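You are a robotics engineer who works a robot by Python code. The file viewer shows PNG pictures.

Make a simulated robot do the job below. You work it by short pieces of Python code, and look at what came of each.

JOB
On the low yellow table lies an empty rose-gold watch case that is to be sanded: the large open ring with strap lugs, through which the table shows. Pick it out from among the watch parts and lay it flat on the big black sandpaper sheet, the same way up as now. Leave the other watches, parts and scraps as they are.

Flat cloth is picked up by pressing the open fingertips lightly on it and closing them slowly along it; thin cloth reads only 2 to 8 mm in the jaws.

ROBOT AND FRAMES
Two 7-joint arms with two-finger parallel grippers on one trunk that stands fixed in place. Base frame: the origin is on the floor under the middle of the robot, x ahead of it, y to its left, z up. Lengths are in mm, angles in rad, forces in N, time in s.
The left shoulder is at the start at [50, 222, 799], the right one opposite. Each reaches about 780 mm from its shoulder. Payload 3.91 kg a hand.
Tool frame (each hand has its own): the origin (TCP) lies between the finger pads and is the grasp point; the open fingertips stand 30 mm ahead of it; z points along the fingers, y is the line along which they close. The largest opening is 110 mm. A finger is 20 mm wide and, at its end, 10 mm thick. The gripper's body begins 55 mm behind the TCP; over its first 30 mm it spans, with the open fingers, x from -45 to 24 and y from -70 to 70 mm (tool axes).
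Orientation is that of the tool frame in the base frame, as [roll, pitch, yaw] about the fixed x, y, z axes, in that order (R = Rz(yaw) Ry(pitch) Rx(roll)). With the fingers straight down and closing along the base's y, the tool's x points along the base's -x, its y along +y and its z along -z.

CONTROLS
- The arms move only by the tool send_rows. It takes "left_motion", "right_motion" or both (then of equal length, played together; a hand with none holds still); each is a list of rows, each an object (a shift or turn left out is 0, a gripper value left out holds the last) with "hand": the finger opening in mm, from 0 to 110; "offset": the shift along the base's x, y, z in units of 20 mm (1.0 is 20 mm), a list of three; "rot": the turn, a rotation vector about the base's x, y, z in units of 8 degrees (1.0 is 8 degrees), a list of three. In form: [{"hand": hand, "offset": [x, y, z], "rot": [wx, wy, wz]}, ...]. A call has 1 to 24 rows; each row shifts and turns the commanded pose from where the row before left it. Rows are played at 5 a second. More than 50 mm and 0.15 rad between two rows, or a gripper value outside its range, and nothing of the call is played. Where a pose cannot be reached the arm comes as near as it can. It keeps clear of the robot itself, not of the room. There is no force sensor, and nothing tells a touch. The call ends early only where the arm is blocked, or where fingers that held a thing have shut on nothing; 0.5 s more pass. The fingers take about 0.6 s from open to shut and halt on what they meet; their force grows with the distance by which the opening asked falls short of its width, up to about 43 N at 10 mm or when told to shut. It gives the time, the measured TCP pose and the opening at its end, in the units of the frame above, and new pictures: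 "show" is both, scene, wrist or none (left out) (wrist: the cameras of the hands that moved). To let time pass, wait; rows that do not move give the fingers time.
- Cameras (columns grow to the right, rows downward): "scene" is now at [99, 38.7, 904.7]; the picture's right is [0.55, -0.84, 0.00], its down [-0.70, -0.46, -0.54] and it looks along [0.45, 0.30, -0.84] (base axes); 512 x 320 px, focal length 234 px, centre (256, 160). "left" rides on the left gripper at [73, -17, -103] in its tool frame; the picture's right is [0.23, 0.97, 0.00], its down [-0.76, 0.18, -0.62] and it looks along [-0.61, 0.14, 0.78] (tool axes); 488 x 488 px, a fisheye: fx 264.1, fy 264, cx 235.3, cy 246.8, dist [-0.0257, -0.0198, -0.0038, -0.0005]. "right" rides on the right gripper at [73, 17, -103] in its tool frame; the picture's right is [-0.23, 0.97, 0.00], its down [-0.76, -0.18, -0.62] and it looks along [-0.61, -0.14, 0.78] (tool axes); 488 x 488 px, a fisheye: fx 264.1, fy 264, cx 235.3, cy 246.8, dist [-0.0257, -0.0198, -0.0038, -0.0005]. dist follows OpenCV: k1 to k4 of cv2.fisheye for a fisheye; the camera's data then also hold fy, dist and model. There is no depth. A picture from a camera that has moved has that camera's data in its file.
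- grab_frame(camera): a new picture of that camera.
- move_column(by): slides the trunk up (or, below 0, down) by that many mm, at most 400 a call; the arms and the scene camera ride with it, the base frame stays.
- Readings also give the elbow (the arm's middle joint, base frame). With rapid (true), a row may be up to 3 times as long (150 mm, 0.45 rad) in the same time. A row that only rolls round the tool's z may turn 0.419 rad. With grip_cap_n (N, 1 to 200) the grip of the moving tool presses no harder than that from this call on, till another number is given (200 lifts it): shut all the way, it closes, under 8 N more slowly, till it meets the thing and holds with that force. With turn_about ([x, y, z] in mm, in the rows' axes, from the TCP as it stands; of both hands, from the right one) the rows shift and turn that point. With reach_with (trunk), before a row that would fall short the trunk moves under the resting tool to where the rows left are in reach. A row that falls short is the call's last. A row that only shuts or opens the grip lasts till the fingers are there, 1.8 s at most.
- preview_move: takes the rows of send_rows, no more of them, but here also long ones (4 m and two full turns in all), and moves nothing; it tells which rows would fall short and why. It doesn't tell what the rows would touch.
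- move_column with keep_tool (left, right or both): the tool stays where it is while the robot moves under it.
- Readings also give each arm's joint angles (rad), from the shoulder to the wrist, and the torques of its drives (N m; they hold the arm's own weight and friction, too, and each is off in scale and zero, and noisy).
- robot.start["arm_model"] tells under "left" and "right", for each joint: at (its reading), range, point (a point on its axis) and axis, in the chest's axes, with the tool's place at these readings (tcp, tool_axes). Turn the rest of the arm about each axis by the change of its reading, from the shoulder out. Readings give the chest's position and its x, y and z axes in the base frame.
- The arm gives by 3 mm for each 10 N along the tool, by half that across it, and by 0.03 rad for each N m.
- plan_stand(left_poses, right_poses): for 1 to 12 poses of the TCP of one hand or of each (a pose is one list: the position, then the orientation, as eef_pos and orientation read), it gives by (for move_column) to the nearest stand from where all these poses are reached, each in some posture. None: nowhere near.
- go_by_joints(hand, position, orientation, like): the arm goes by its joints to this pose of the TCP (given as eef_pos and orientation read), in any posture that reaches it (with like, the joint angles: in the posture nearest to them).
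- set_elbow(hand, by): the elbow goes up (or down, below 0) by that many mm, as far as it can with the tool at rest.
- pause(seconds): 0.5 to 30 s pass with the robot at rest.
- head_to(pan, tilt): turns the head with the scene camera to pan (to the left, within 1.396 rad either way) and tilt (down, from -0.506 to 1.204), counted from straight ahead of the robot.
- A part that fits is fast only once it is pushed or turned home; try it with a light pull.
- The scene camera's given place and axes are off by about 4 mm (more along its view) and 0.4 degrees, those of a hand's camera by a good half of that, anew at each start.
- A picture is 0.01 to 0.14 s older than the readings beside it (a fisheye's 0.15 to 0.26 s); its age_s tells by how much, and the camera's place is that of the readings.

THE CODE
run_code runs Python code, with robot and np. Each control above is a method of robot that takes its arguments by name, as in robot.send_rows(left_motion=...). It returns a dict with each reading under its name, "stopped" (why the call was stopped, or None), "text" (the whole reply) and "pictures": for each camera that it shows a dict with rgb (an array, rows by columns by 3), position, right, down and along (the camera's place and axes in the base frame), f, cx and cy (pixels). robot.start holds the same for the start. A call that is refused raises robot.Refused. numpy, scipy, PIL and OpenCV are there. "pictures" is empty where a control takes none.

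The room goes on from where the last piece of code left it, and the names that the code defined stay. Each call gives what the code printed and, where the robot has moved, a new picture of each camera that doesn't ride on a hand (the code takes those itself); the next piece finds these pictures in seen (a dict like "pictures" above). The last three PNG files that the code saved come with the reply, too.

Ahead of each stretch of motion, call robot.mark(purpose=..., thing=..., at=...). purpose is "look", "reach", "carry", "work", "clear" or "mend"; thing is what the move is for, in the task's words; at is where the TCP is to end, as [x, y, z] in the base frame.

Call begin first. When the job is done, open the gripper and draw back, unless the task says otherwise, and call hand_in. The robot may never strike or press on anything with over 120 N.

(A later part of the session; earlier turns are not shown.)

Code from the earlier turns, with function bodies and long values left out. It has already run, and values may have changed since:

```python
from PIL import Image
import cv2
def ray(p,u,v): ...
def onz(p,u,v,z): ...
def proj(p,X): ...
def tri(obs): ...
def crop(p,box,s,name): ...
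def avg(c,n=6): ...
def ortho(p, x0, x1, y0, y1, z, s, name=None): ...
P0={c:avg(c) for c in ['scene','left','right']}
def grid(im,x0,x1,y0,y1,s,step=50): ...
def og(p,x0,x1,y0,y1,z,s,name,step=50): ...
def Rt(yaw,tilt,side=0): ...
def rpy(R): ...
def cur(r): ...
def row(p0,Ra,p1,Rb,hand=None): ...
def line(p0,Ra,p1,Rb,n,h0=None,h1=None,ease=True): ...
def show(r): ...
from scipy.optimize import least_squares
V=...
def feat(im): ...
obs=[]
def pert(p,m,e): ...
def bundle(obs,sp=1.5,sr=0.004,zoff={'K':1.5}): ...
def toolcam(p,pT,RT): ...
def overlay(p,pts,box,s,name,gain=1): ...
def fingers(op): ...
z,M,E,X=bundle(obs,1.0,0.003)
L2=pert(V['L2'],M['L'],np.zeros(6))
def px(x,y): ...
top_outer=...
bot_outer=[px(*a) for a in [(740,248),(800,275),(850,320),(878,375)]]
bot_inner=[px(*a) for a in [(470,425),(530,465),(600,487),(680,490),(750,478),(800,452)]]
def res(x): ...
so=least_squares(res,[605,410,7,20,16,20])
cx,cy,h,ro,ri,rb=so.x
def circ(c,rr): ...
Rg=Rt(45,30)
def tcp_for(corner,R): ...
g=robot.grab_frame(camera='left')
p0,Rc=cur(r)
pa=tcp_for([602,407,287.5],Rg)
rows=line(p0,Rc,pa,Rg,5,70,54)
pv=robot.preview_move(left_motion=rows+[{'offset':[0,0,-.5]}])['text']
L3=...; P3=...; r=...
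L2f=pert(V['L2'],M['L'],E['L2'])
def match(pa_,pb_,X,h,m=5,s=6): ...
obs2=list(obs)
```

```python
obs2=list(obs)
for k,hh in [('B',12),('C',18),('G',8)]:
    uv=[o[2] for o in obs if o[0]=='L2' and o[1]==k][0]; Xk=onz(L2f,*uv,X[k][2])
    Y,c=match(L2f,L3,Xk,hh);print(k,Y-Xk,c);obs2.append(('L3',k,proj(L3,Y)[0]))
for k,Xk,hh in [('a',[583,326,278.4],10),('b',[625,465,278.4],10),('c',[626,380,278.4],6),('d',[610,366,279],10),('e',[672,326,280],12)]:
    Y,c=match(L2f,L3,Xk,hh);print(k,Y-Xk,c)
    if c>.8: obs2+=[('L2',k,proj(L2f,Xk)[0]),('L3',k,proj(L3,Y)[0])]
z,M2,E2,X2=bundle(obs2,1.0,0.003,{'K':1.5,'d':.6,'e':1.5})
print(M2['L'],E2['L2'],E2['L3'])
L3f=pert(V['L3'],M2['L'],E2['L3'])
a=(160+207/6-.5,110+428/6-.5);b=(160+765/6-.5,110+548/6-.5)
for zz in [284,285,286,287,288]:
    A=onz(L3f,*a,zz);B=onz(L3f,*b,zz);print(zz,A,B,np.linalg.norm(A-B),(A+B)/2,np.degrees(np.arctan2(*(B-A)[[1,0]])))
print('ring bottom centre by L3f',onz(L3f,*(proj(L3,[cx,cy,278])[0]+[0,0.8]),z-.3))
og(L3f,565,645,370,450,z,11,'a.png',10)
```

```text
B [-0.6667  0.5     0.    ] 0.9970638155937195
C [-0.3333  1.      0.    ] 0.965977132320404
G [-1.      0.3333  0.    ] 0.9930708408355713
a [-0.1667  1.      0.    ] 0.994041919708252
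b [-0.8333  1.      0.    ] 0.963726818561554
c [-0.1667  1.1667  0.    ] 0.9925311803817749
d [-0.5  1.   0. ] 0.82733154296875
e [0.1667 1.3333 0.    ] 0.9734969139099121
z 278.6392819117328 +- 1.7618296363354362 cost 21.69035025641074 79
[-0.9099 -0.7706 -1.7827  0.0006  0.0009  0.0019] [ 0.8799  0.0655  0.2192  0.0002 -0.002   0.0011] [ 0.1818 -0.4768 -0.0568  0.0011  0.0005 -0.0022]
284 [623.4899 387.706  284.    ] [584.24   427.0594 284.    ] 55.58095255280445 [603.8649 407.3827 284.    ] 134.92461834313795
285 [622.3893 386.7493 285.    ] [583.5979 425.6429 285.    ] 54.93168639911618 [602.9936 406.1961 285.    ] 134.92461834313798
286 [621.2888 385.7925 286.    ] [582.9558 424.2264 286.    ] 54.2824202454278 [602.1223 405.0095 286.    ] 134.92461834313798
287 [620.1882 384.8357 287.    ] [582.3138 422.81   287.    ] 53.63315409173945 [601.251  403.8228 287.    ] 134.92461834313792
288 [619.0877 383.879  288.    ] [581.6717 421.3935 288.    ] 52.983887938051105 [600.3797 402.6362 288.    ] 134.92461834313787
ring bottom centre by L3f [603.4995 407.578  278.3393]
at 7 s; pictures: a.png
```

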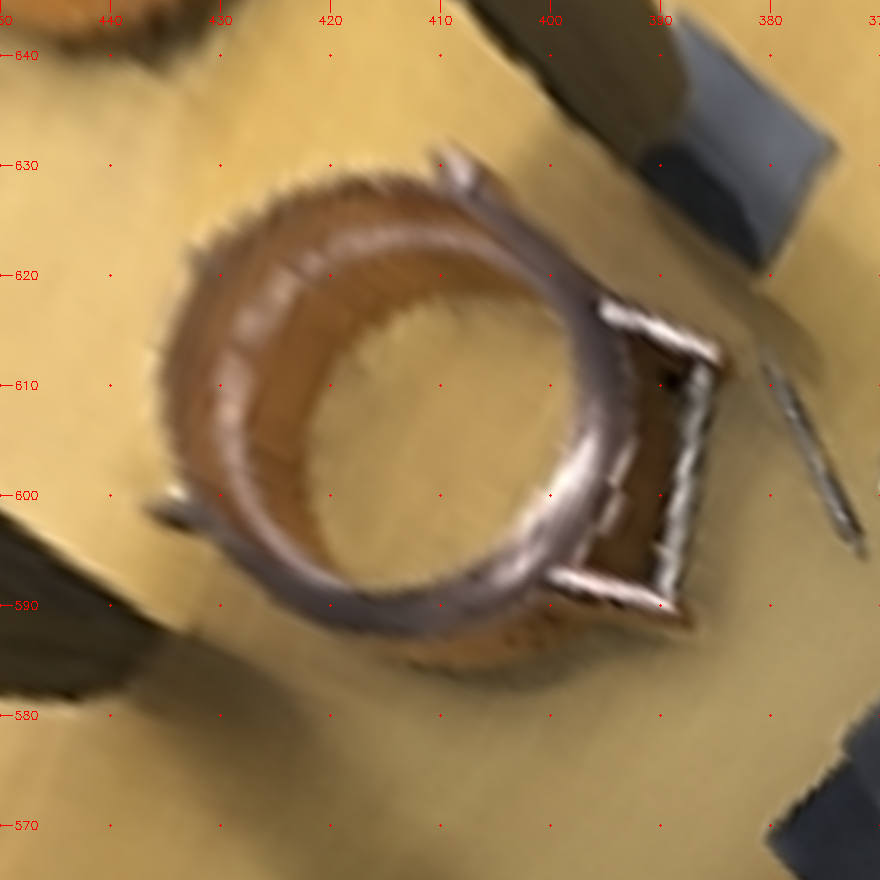

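```python
d=np.array([0.6,1.9,-6.6])
r=robot.send_rows(left_motion=[{'offset':(d*w/20).tolist()} for w in (0.45,0.35,0.2)]); show(r)
P4={c:avg(c,5) for c in ['left']}
L4=pert(P4['left'],M2['L'],np.zeros(6))
pT,RT=cur(r);print('corner',pT+10*RT[:,0]+30*RT[:,2],P4['left']['position'])
def locate(Lref,Ln,feats):
    o=[]
    for Xk,hh in feats:
        Y,c=match(Lref,Ln,Xk,hh)
        if c>.85:o.append((np.array(Xk),proj(Ln,Y)[0]))
    f=lambda e:np.r_[np.concatenate([(proj(pert(Ln,np.zeros(6),e),Xk)[0]-uv)/.3 for Xk,uv in o]),e/np.array([2,2,2,.005,.005,.005])]
    so=least_squares(f,np.zeros(6),x_scale='jac');print(len(o),so.x,2*so.cost);return pert(Ln,np.zeros(6),so.x)
FE=[(X2[k],hh) for k,hh in [('B',12),('C',18),('G',8),('a',10),('b',10),('e',12),('d',10)]]
L4f=locate(L3f,L4,FE);print('cam moved',L4f['position']-L3f['position'])
for zz in [279,280,281]:
    A=onz(L4f,*a,zz);B=onz(L4f,*b,zz);print(zz,np.linalg.norm(A-B),(A+B)/2)
overlay(L4f,[],(160,130,330,260),6,'a.png',1.4)
```

```text
stopped None t 7.3 [599.7, 403.1, 312.3] [-3.136, 0.526, -2.347] 52.9 [0.756, 0.286, -0.271, 0.583, 0.0, -0.937, 0.873] [9.08, 1.6, 0.8, 3.35, -0.17, 0.3, -0.02] [263.3, 303.0, 563.1] [0.4, -0.4, 762.4]
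corner [604.3131 407.5593 281.335 ] [531.5 310.6 363.2]
7 [-0.5399 -1.0073  1.6382 -0.0024  0.002   0.0023] 4.096756240420484
cam moved [ 1.3747  1.67   -4.7068]
279 55.50649292876855 [604.7003 408.9105 279.    ]
280 54.86030979245134 [603.8382 407.7296 280.    ]
281 54.21412665613417 [602.9762 406.5487 281.    ]
at 7 s; pictures: scene, a.png
```

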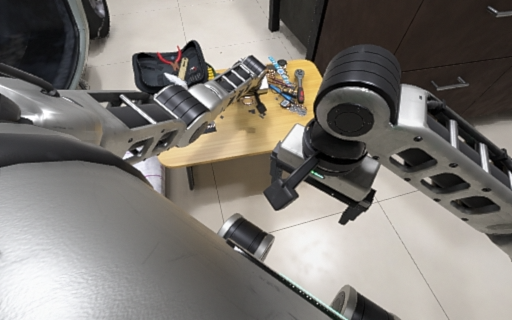

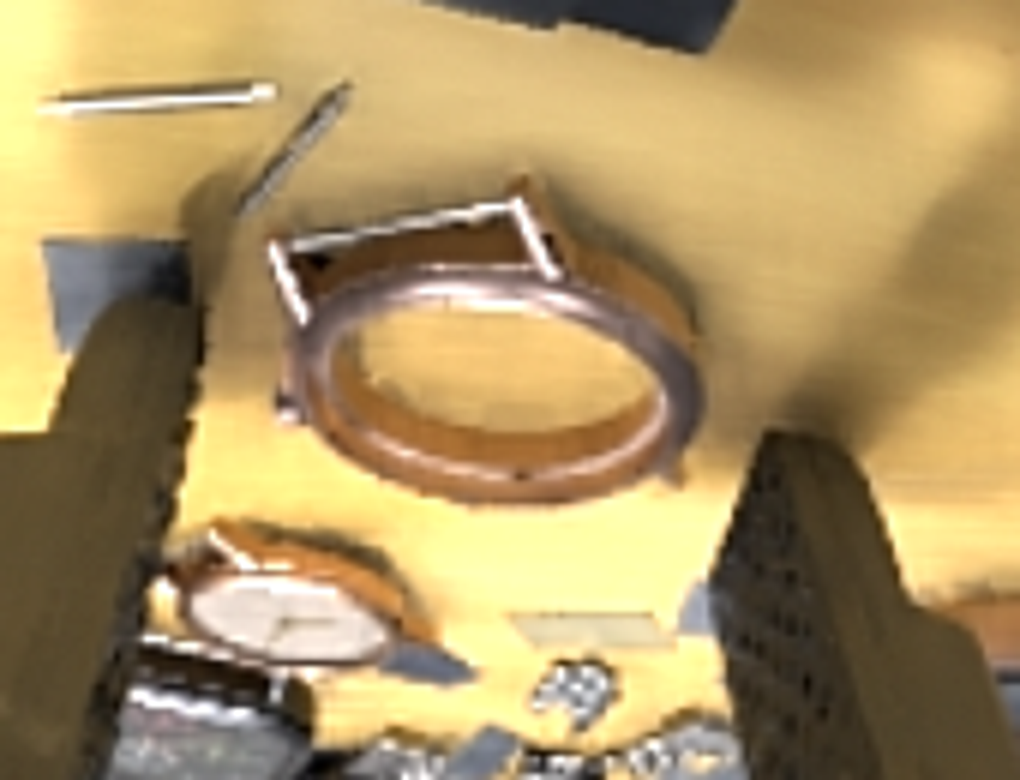

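```python
r=robot.send_rows(left_motion=[{'offset':[-0.01,0.02,-2.3/20]}]); show(r)
P5={c:avg(c,4) for c in ['left']}
L5f=locate(L3f,pert(P5['left'],M2['L'],np.zeros(6)),FE);dm=L5f['position']-L3f['position'];print('cam moved',dm)
overlay(L5f,[],(160,130,330,260),6,'a.png',1.4)
if -7.8<dm[2]<-6.0:
    r=robot.send_rows(left_motion=[{'hand':47},{'hand':42},{'hand':37},{'hand':0}],grip_cap_n=15); show(r)
    P6={c:avg(c,4) for c in ['left']}
    L6f=locate(L3f,pert(P6['left'],M2['L'],np.zeros(6)),FE);print('cam moved',L6f['position']-L3f['position'])
    overlay(L6f,[],(160,130,330,260),6,'b.png',1.4); rg=r
```

```text
stopped None t 7.7 [600.1, 403.6, 312.0] [-3.133, 0.526, -2.349] 52.9 [0.757, 0.286, -0.271, 0.574, 0.002, -0.929, 0.871] [8.16, 1.49, 0.85, 2.52, -0.16, 0.2, 0.03] [263.0, 300.1, 564.8] [0.2, -0.6, 762.5]
7 [ 0.5987 -0.0791  0.7277 -0.0004  0.0015  0.0004] 2.97239381890052
cam moved [ 2.2146  2.0983 -5.514 ]
at 8 s; pictures: scene, a.png
```

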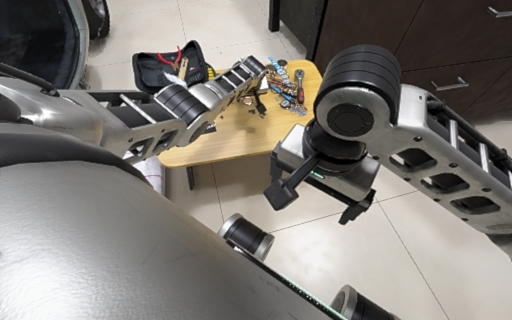

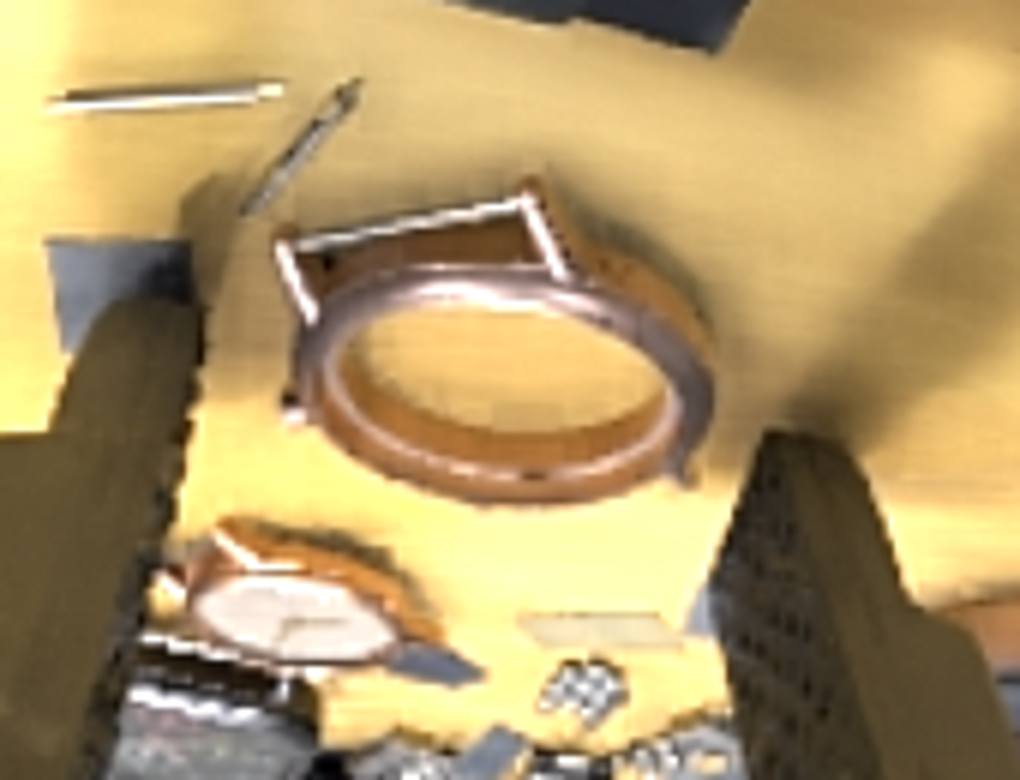

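```python
r=robot.send_rows(left_motion=[{'offset':[-0.03,0.0,3.6/20]}]); show(r)
P5b={c:avg(c,4) for c in ['left']}
L5b=locate(L3f,pert(P5b['left'],M2['L'],np.zeros(6)),FE);dm=L5b['position']-L3f['position'];print('cam moved',dm,P5b['left']['position'],P5['left']['position'])
overlay(L5b,[],(160,130,330,260),6,'a.png',1.4)
```

```text
stopped None t 8.1 [599.3, 404.5, 312.1] [-3.135, 0.524, -2.349] 52.9 [0.749, 0.29, -0.269, 0.593, 0.002, -0.941, 0.871] [8.53, 2.15, 1.0, 3.33, -0.14, 0.05, 0.01] [259.9, 302.8, 562.2] [0.5, -0.4, 762.3]
6 [ 1.1712  0.018   0.3803 -0.     -0.0023 -0.0008] 1.9146325029900606
cam moved [ 1.5904  2.3949 -5.3589] [530.  310.3 363.8] [531.2 310.1 363.3]
at 8 s; pictures: scene, a.png
```

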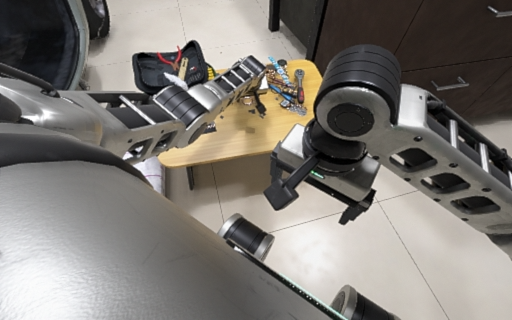

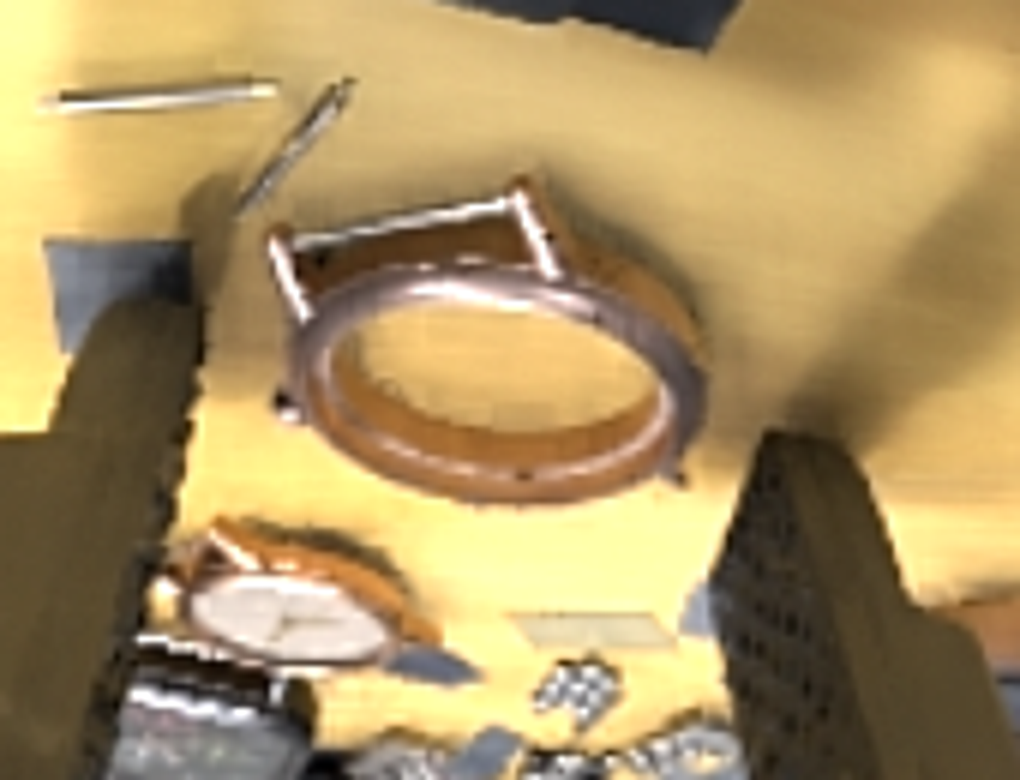

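```python
r=robot.send_rows(left_motion=[{'offset':[-0.02,0.0,1.2/20]},{'hand':49},{'hand':43},{'hand':37},{'hand':0}],grip_cap_n=15); show(r)
P6={c:avg(c,4) for c in ['left']}
L6f=locate(L3f,pert(P6['left'],M2['L'],np.zeros(6)),FE);print('cam moved',L6f['position']-L3f['position'],P6['left']['position'])
overlay(L6f,[],(160,130,330,260),6,'b.png',1.4); rg=r
```

```text
stopped None t 10.1 [598.7, 405.0, 313.6] [3.139, 0.527, -2.352] 38.2 [0.747, 0.291, -0.271, 0.604, -0.002, -0.955, 0.873] [9.27, 1.88, 0.9, 3.51, -0.19, 0.26, 0.05] [259.5, 305.3, 566.6] [0.5, -0.4, 762.4]
5 [ 1.126  -2.4973  0.0419 -0.0014 -0.0005  0.0008] 3.246276972585324
cam moved [ 0.9445  2.4793 -4.2139] [529.4 312.9 365.3]
at 10 s; pictures: scene, b.png
```

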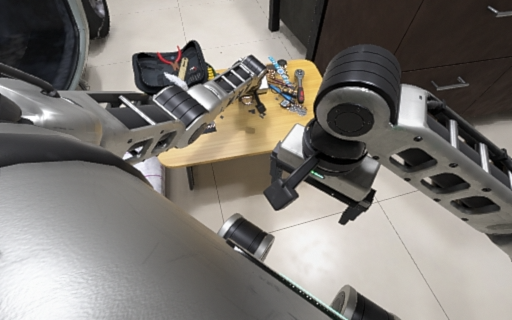

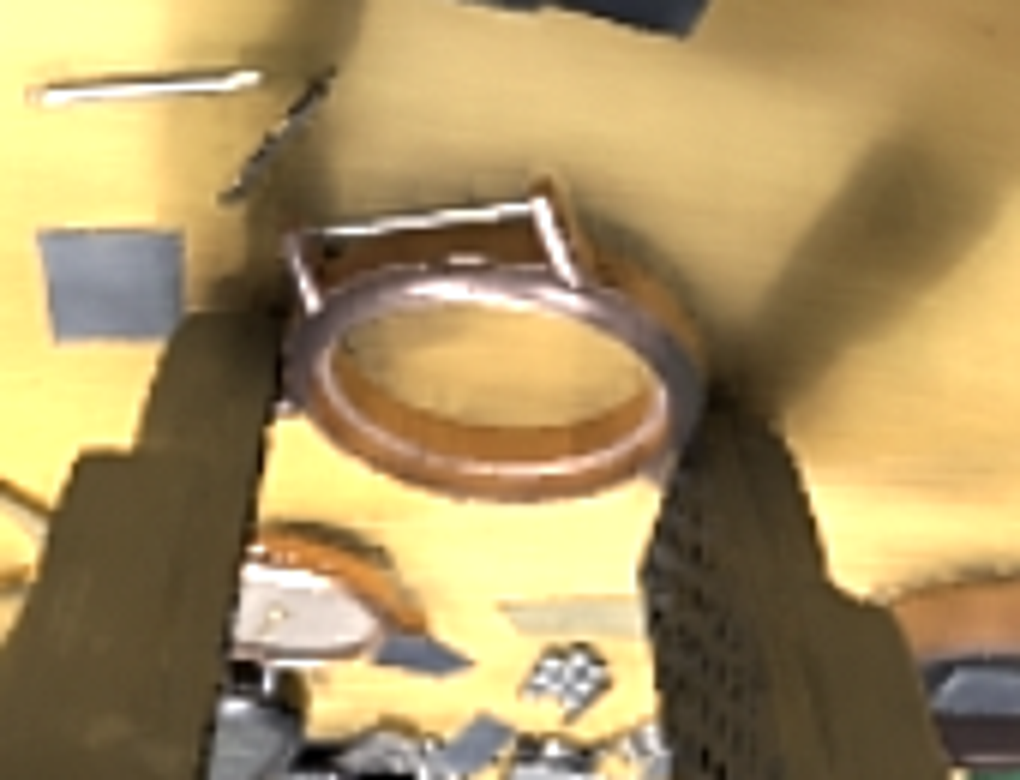

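```python
L1f=pert(V['L1'],M2['L'],E2['L1']);L0f=pert(V['L0'],M2['L'],E2['L0']);R2f=pert(V['R2'],M2['R'],E2['R2']);S1f=pert(V['S1'],M2['S'],E2['S1'])
og(L1f,240,620,370,750,279,2.5,'a.png',20)
og(L0f,240,620,370,750,279,2.5,'b.png',20)
Sn=pert(avg('scene',5),M2['S'],np.zeros(6))
crop(Sn,(110,30,280,180),6,'c.png')
```

```text
at 10 s; pictures: a.png, b.png, c.png
```

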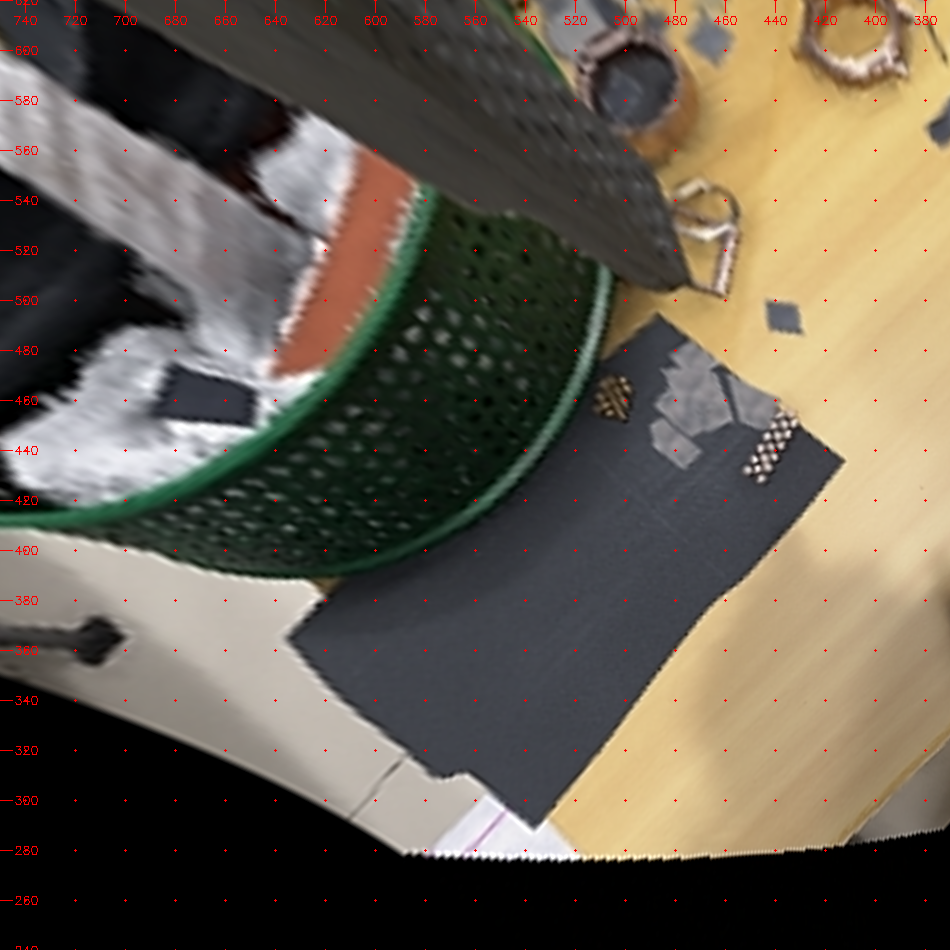

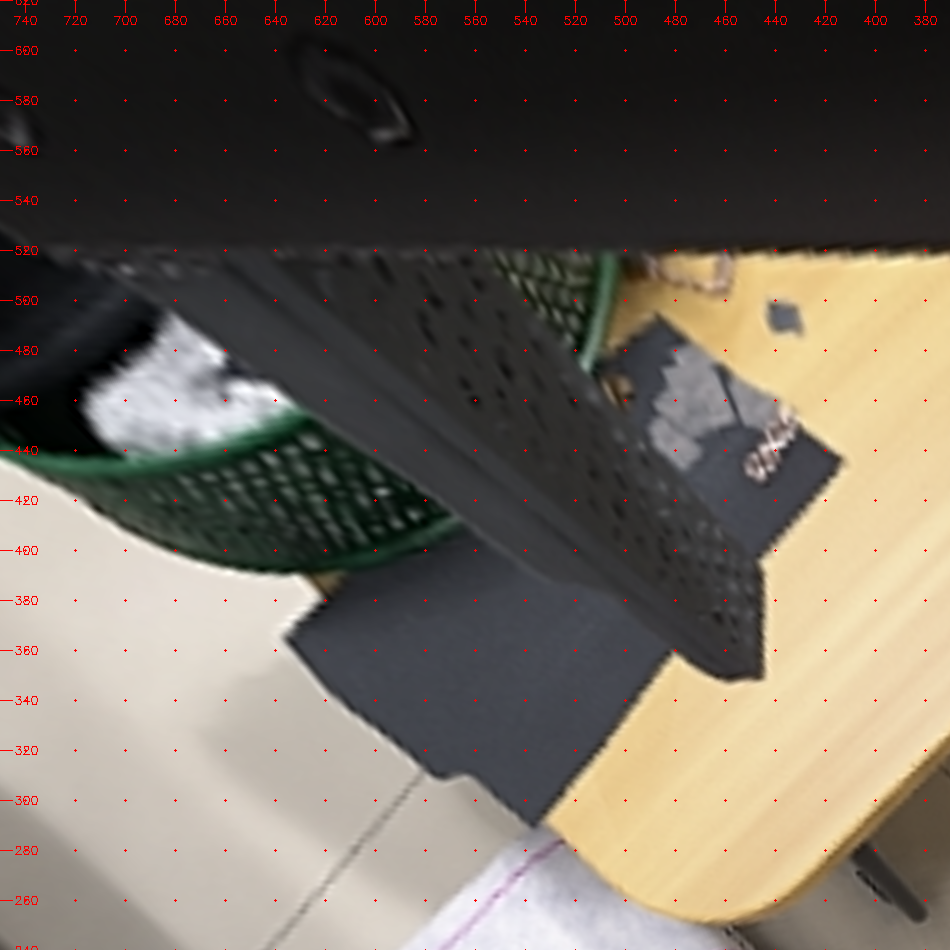

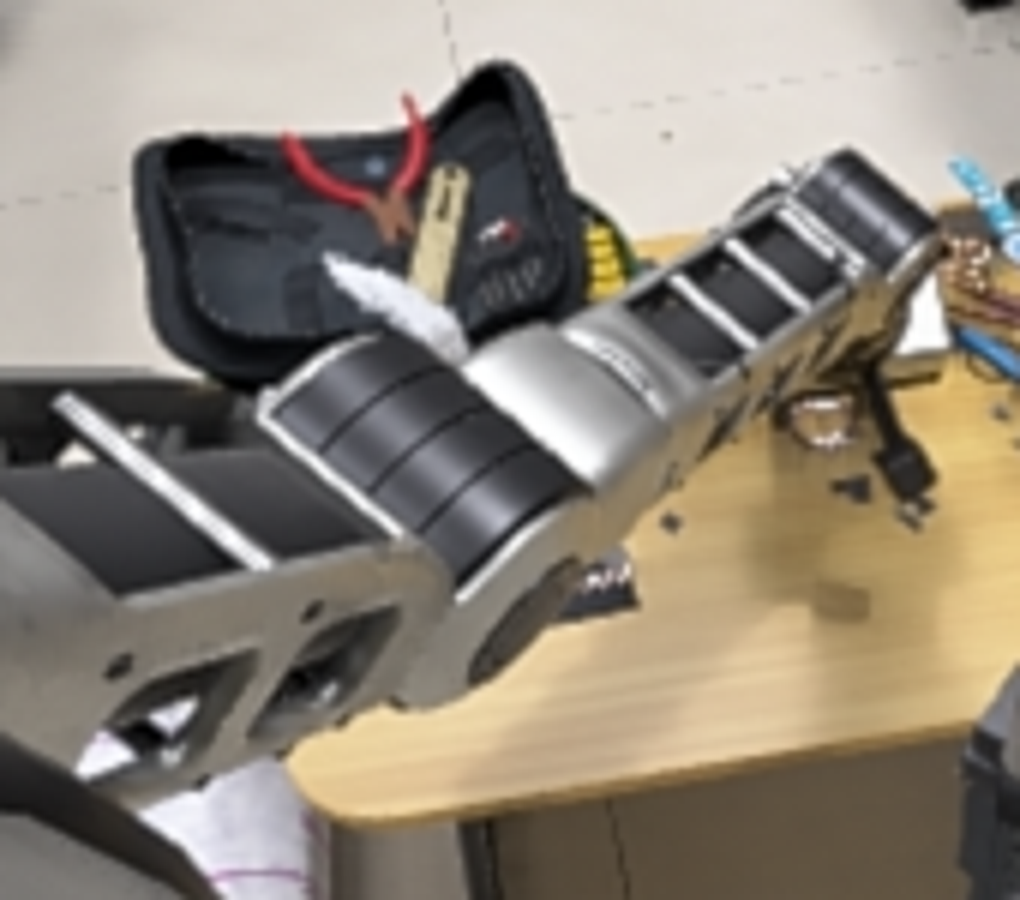

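```python
pg,_=cur(rg)
shift=np.array([380-603.3,519-407.8,0]);pplace=pg+shift
robot.mark(purpose='carry',thing='rose-gold watch case',at=pplace.round().tolist())
r=robot.send_rows(left_motion=[{'offset':[0,0,5/20]},{'offset':[-1/20,0,12/20]},{'offset':[-5/20,0,13/20]}]); show(r)
P7={c:avg(c,4) for c in ['left']}
overlay(P7['left'],[],(160,130,330,260),6,'b.png',1.4)
crop(P7['left'],(0,0,488,488),2,'a.png')
```

```text
stopped None t 11.2 [592.6, 403.4, 343.0] [3.139, 0.527, -2.352] 38.0 [0.67, 0.332, -0.248, 0.843, 0.021, -1.112, 0.857] [8.92, 2.39, 1.8, 3.89, -0.21, 0.23, 0.04] [241.2, 314.3, 552.8] [0.5, -0.4, 762.4]
at 11 s; pictures: scene, b.png, a.png
```

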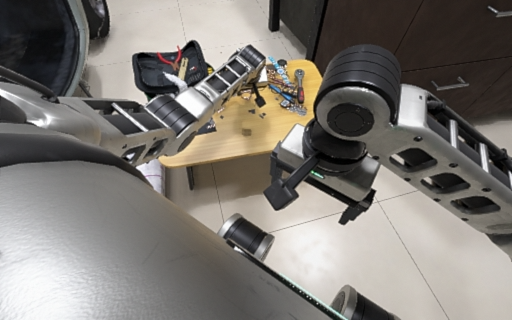

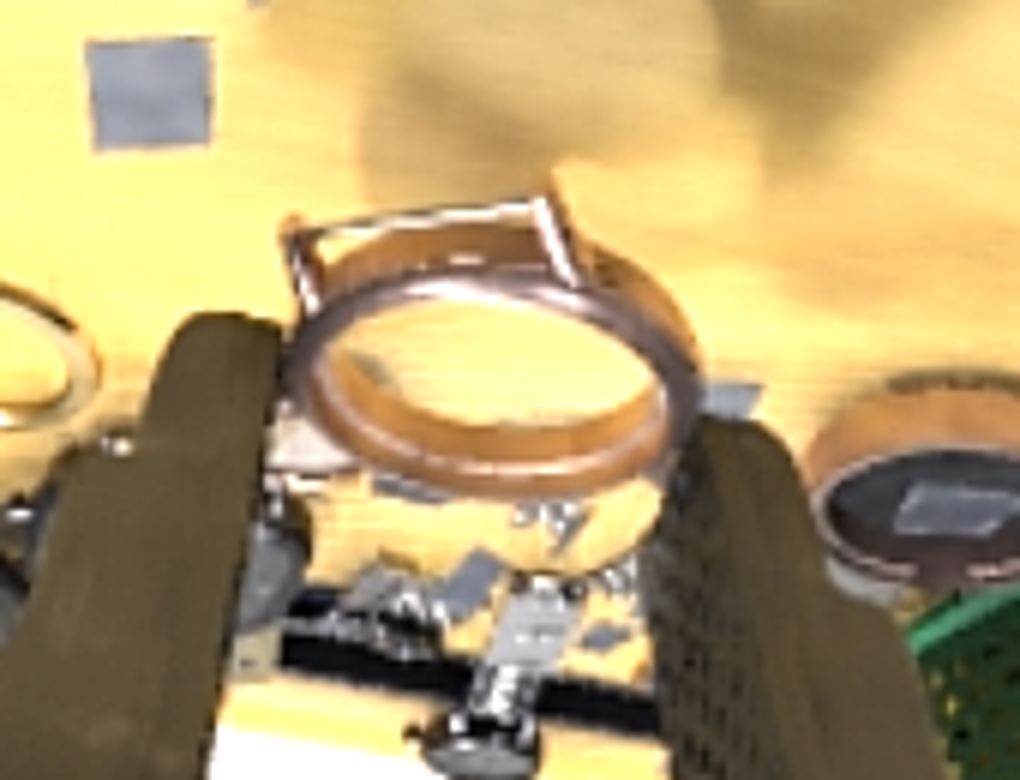

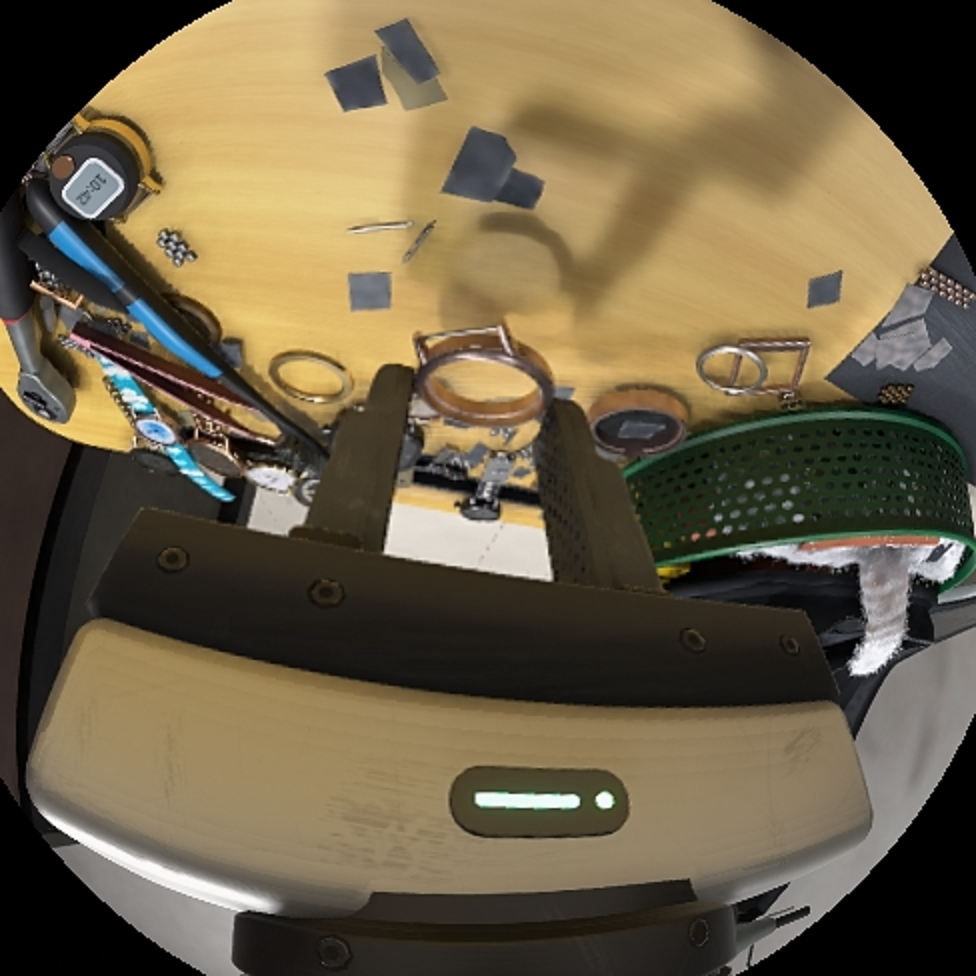

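```python
p0,Rc=cur(r)
pe=pplace+[0,0,10]
C=np.array([p0,[520,395,372],[385,478,365],pe])
n=11;ts=[0.4*s+0.6*(3*s*s-2*s**3) for s in np.linspace(0,1,n+1)]
W=np.array([(1-t)**3*C[0]+3*t*(1-t)**2*C[1]+3*t*t*(1-t)*C[2]+t**3*C[3] for t in ts])
print(np.c_[W,np.hypot(W[:,0]+4.6-512,W[:,1]+2.8-626)].round())
rows=[{'offset':(d/20).tolist()} for d in np.diff(W,axis=0)]
pv=robot.preview_move(left_motion=rows+[{'offset':[0,0,-.6]}])['text'];print(pv)
if 'every row' in pv:
    r=robot.send_rows(left_motion=rows); show(r)
    P8={c:avg(c,4) for c in ['left','right','scene']}
    L8=pert(P8['left'],M2['L'],np.zeros(6))
    overlay(L8,[],(160,130,330,260),6,'b.png',1.4)
    crop(L8,(0,0,488,488),2,'a.png')
    og(L8,240,620,370,750,279,2.5,'c.png',20)
```

```text
[[593. 403. 343. 236.]
 [581. 403. 347. 232.]
 [563. 404. 352. 226.]
 [538. 410. 357. 216.]
 [508. 420. 360. 204.]
 [476. 434. 361. 192.]
 [445. 451. 358. 183.]
 [418. 469. 353. 178.]
 [398. 486. 346. 176.]
 [385. 500. 338. 174.]
 [378. 510. 330. 172.]
 [375. 516. 324. 170.]]
every row is in reach
stopped None t 13.8 [373.0, 515.6, 324.5] [3.139, 0.527, -2.352] 38.0 [-0.195, 0.674, 0.133, 1.595, 0.312, -1.093, 0.812] [2.75, 6.27, 5.09, 2.77, -0.16, 0.37, 0.02] [23.7, 411.7, 530.2] [0.5, -0.4, 762.7]
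at 14 s; pictures: scene, b.png, a.png, c.png
```

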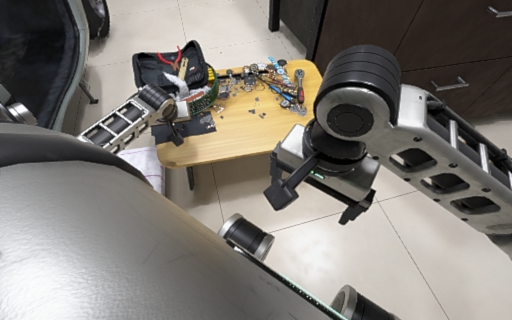

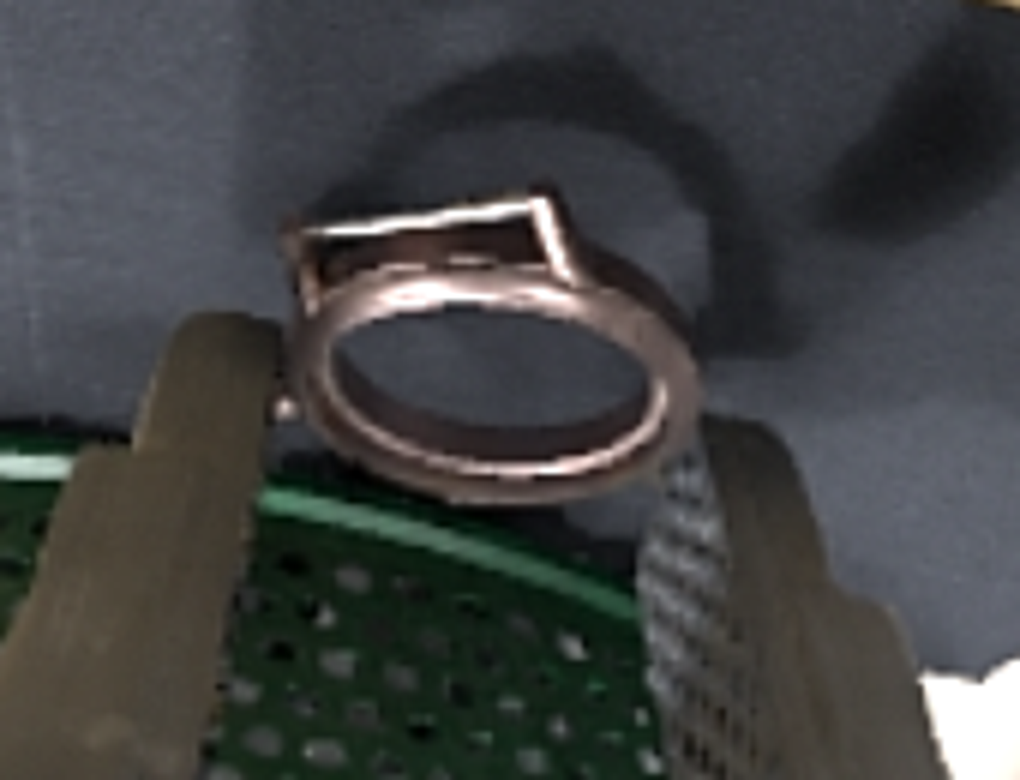

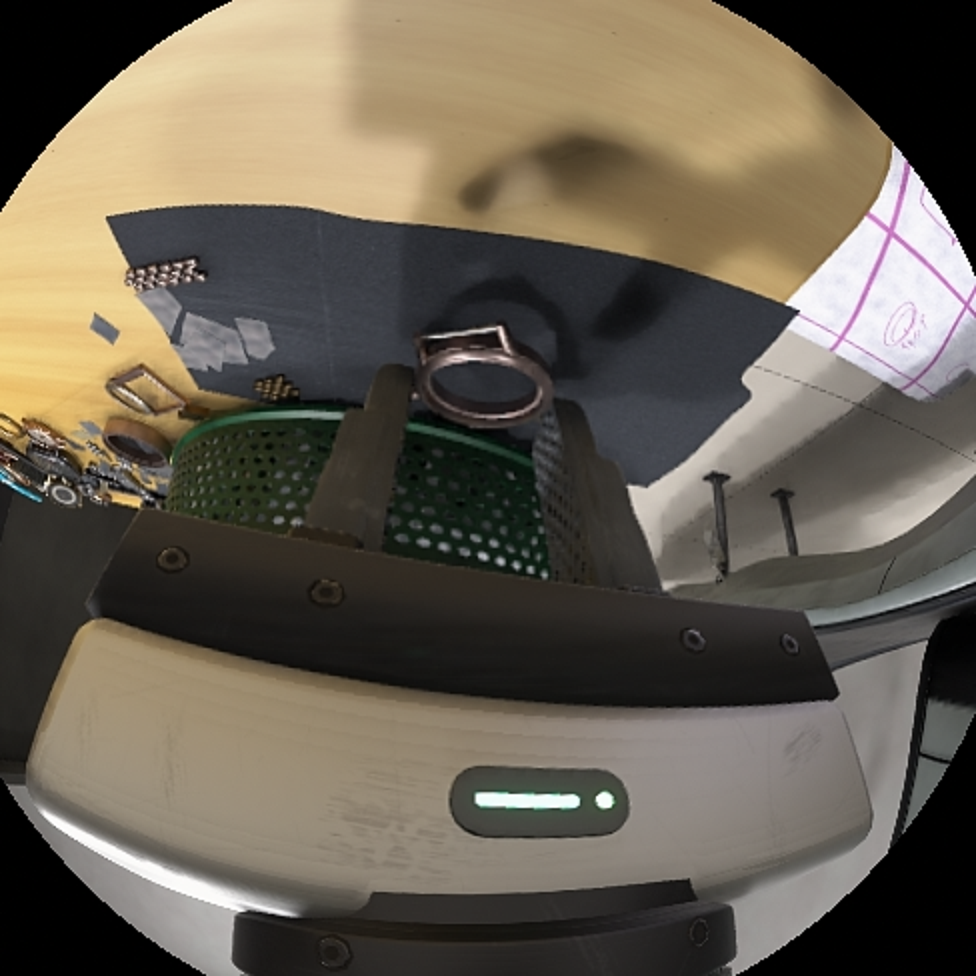

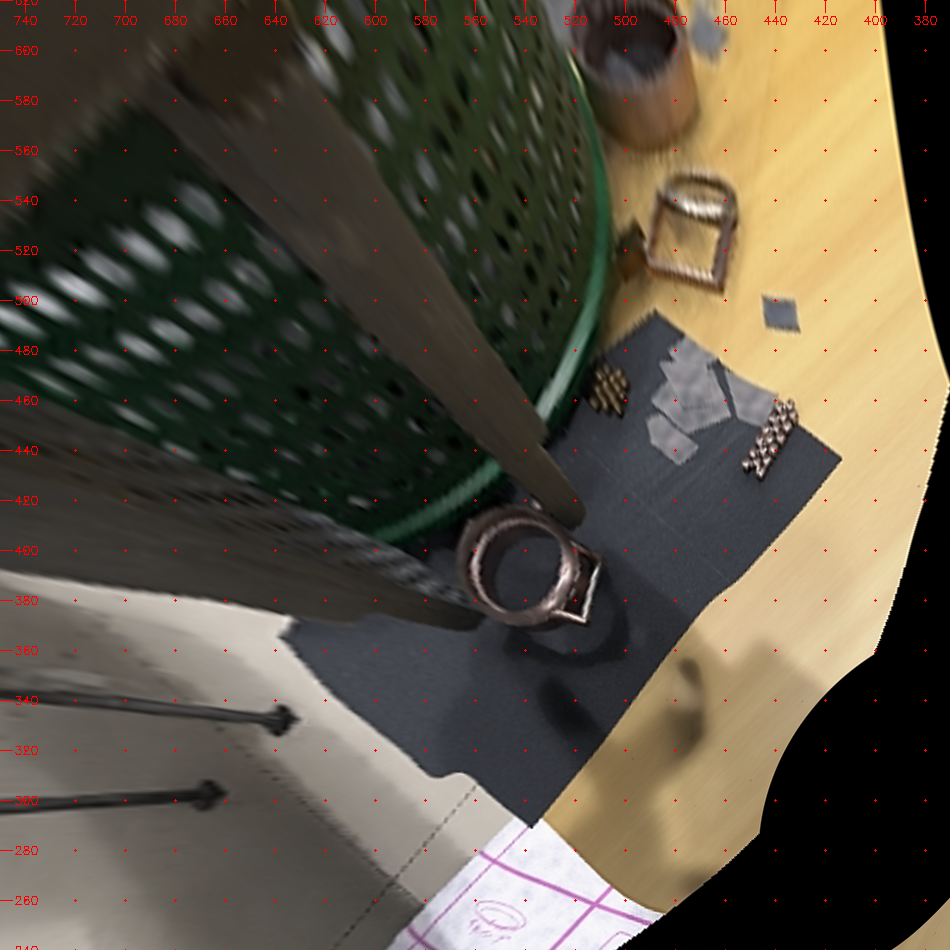

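```python
d=np.array([2,0.5,-10.6])
r=robot.send_rows(left_motion=[{'offset':(d*w/20).tolist()} for w in (0.45,0.35,0.2)]); show(r)
P9={c:avg(c,4) for c in ['left']}
overlay(P9['left'],[],(160,130,330,260),6,'b.png',1.8);print(P9['left']['position'])
```

```text
stopped None t 14.7 [375.7, 518.7, 314.2] [3.139, 0.527, -2.352] 38.0 [-0.176, 0.661, 0.115, 1.548, 0.3, -1.061, 0.805] [3.47, 5.56, 4.41, 3.1, -0.24, 0.29, 0.02] [26.6, 406.0, 530.3] [0.5, -0.4, 762.7]
[307.4 424.2 366.2]
at 15 s; pictures: scene, b.png
```

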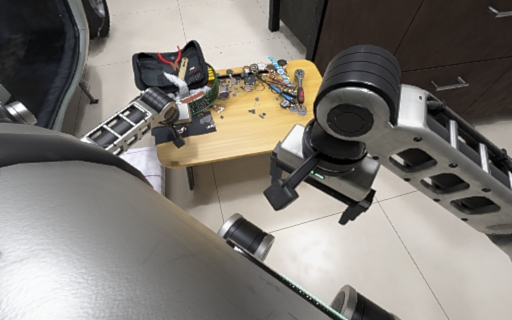

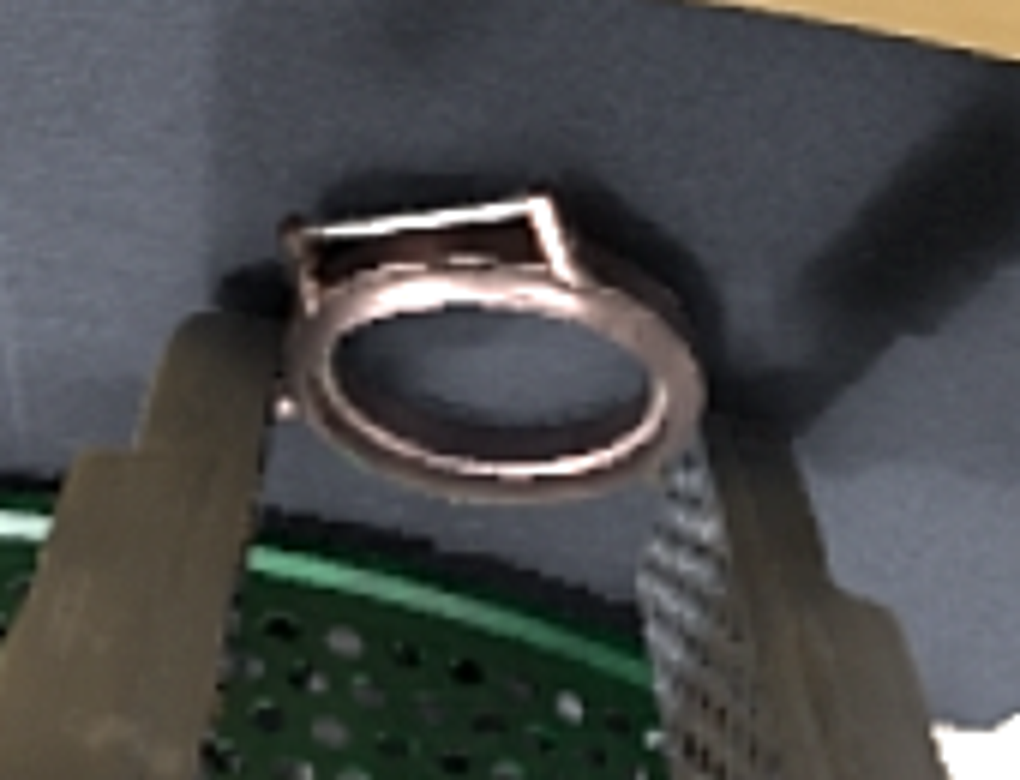

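```python
p0,Rc=cur(r)
back=np.array([[-1,-1,8],[-6,-7,20],[-12,-17,30],[-14,-24,30],[-10,-20,20],[-4,-9,8]],float)
robot.mark(purpose='clear',thing='rose-gold watch case',at=(p0+back.sum(0)).round().tolist())
rows=[{'offset':[0,0,-0.6/20]},{'hand':43},{'hand':58}]+[{'offset':(d/20).tolist(),'hand':hh} for d,hh in zip(back,[58,64,72,80,80,80])]
pv=robot.preview_move(left_motion=rows)['text'];print(pv)
if 'every row' in pv:
    r=robot.send_rows(left_motion=rows); show(r)
    PA={c:avg(c,5) for c in ['left','right','scene']}
    LA=pert(PA['left'],M2['L'],np.zeros(6))
    crop(LA,(0,0,488,488),2,'a.png')
    og(LA,280,500,410,650,279,4,'b.png',20)
    A=ortho(pert(PA['scene'],M2['S'],np.zeros(6)),260,900,200,700,279,1.3);B=ortho(pert(P0['scene'],M2['S'],np.zeros(6)),260,900,200,700,279,1.3)
    Image.fromarray(np.hstack([B,A])).save('c.png')
```

```text
every row is in reach
stopped None t 17.1 [328.3, 437.4, 429.2] [3.139, 0.528, -2.352] 80.1 [-0.393, 0.693, 0.25, 2.173, 0.309, -1.496, 0.969] [2.25, 4.3, 3.98, 2.65, -0.26, 0.17, 0.05] [-17.8, 413.0, 543.6] [0.5, -0.4, 762.3]
at 17 s; pictures: scene, a.png, b.png, c.png
```

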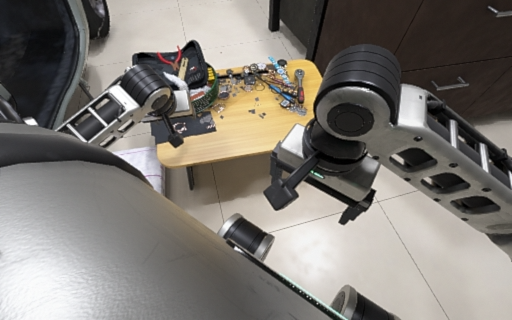

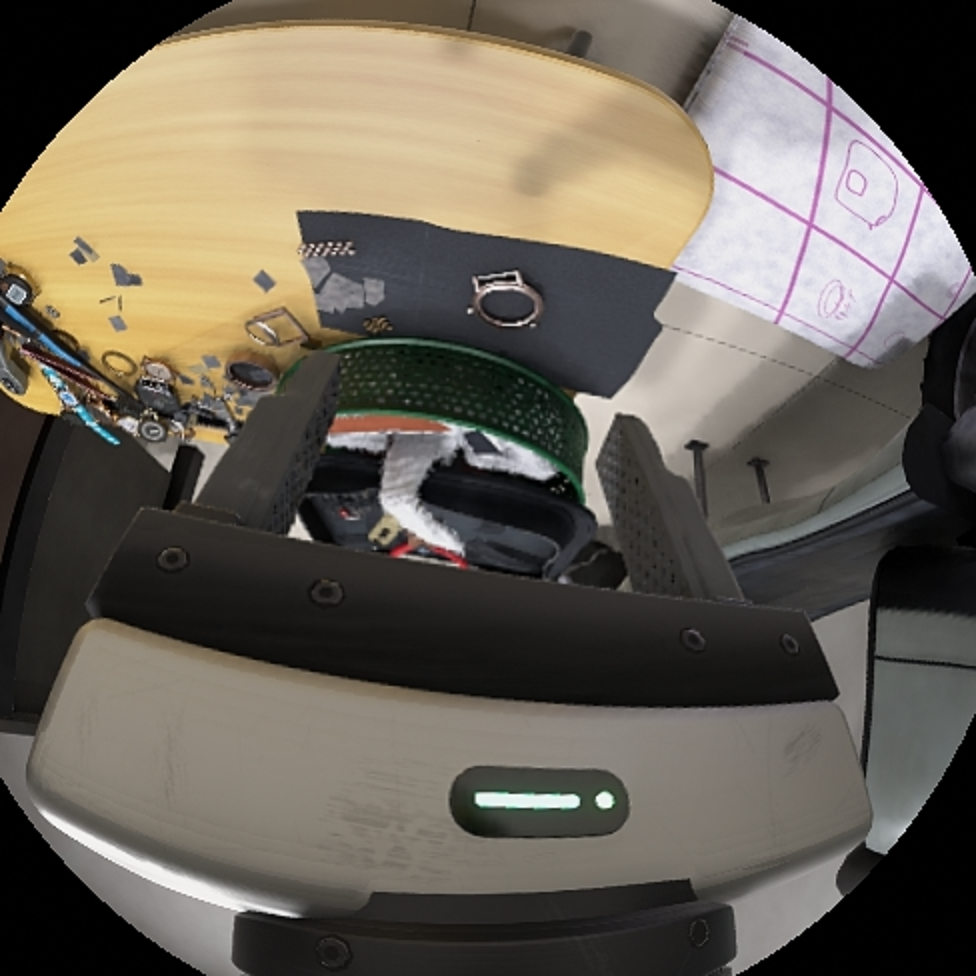

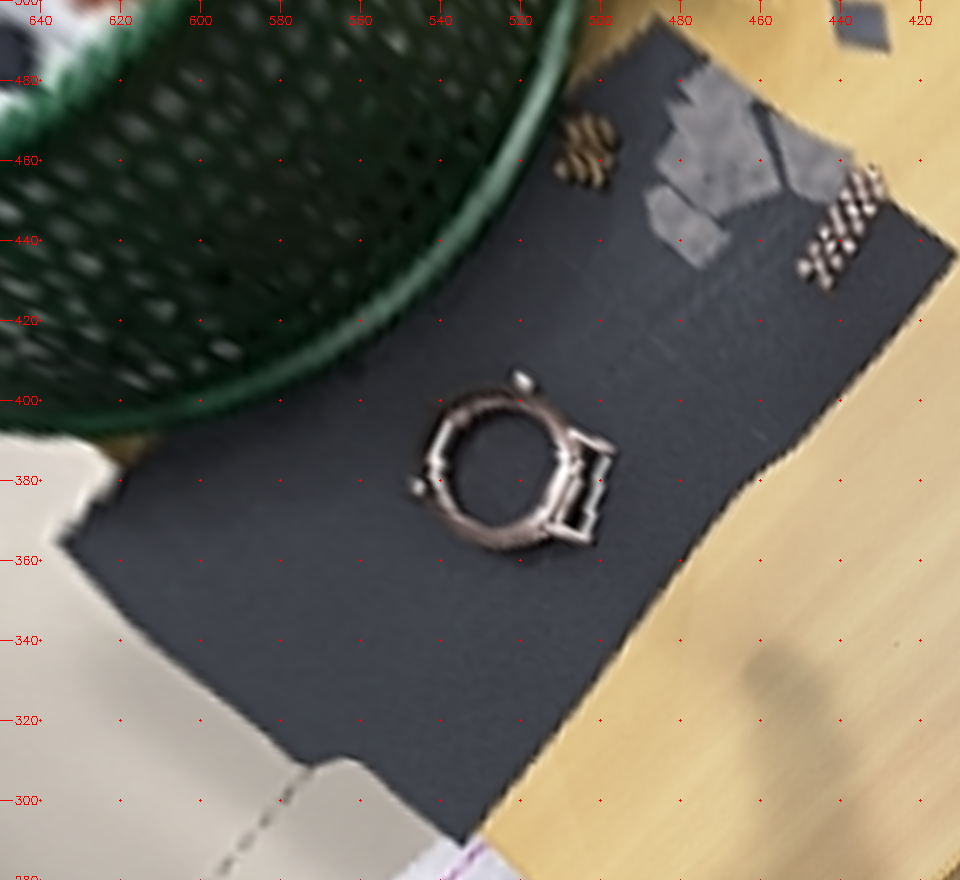

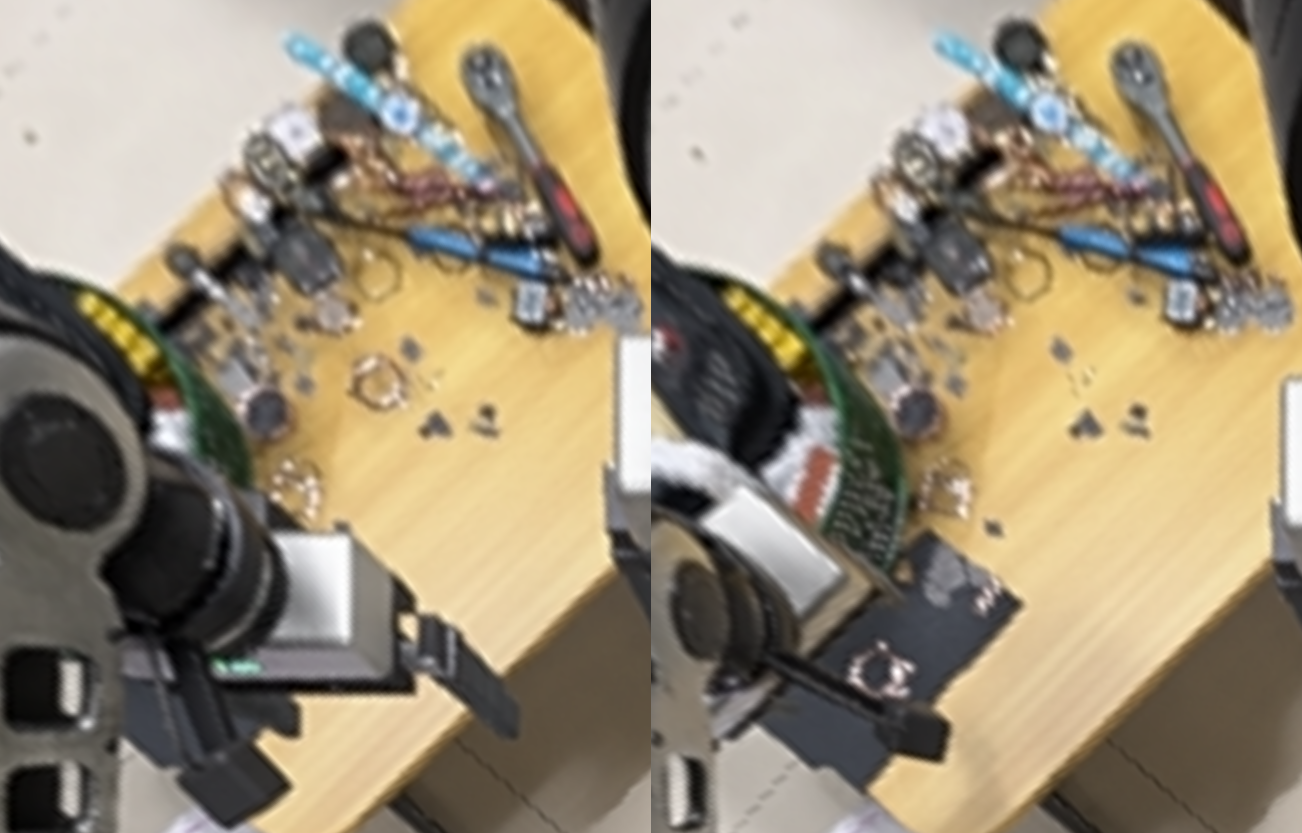

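Request:
hand_in()

```text
Handed in.
```

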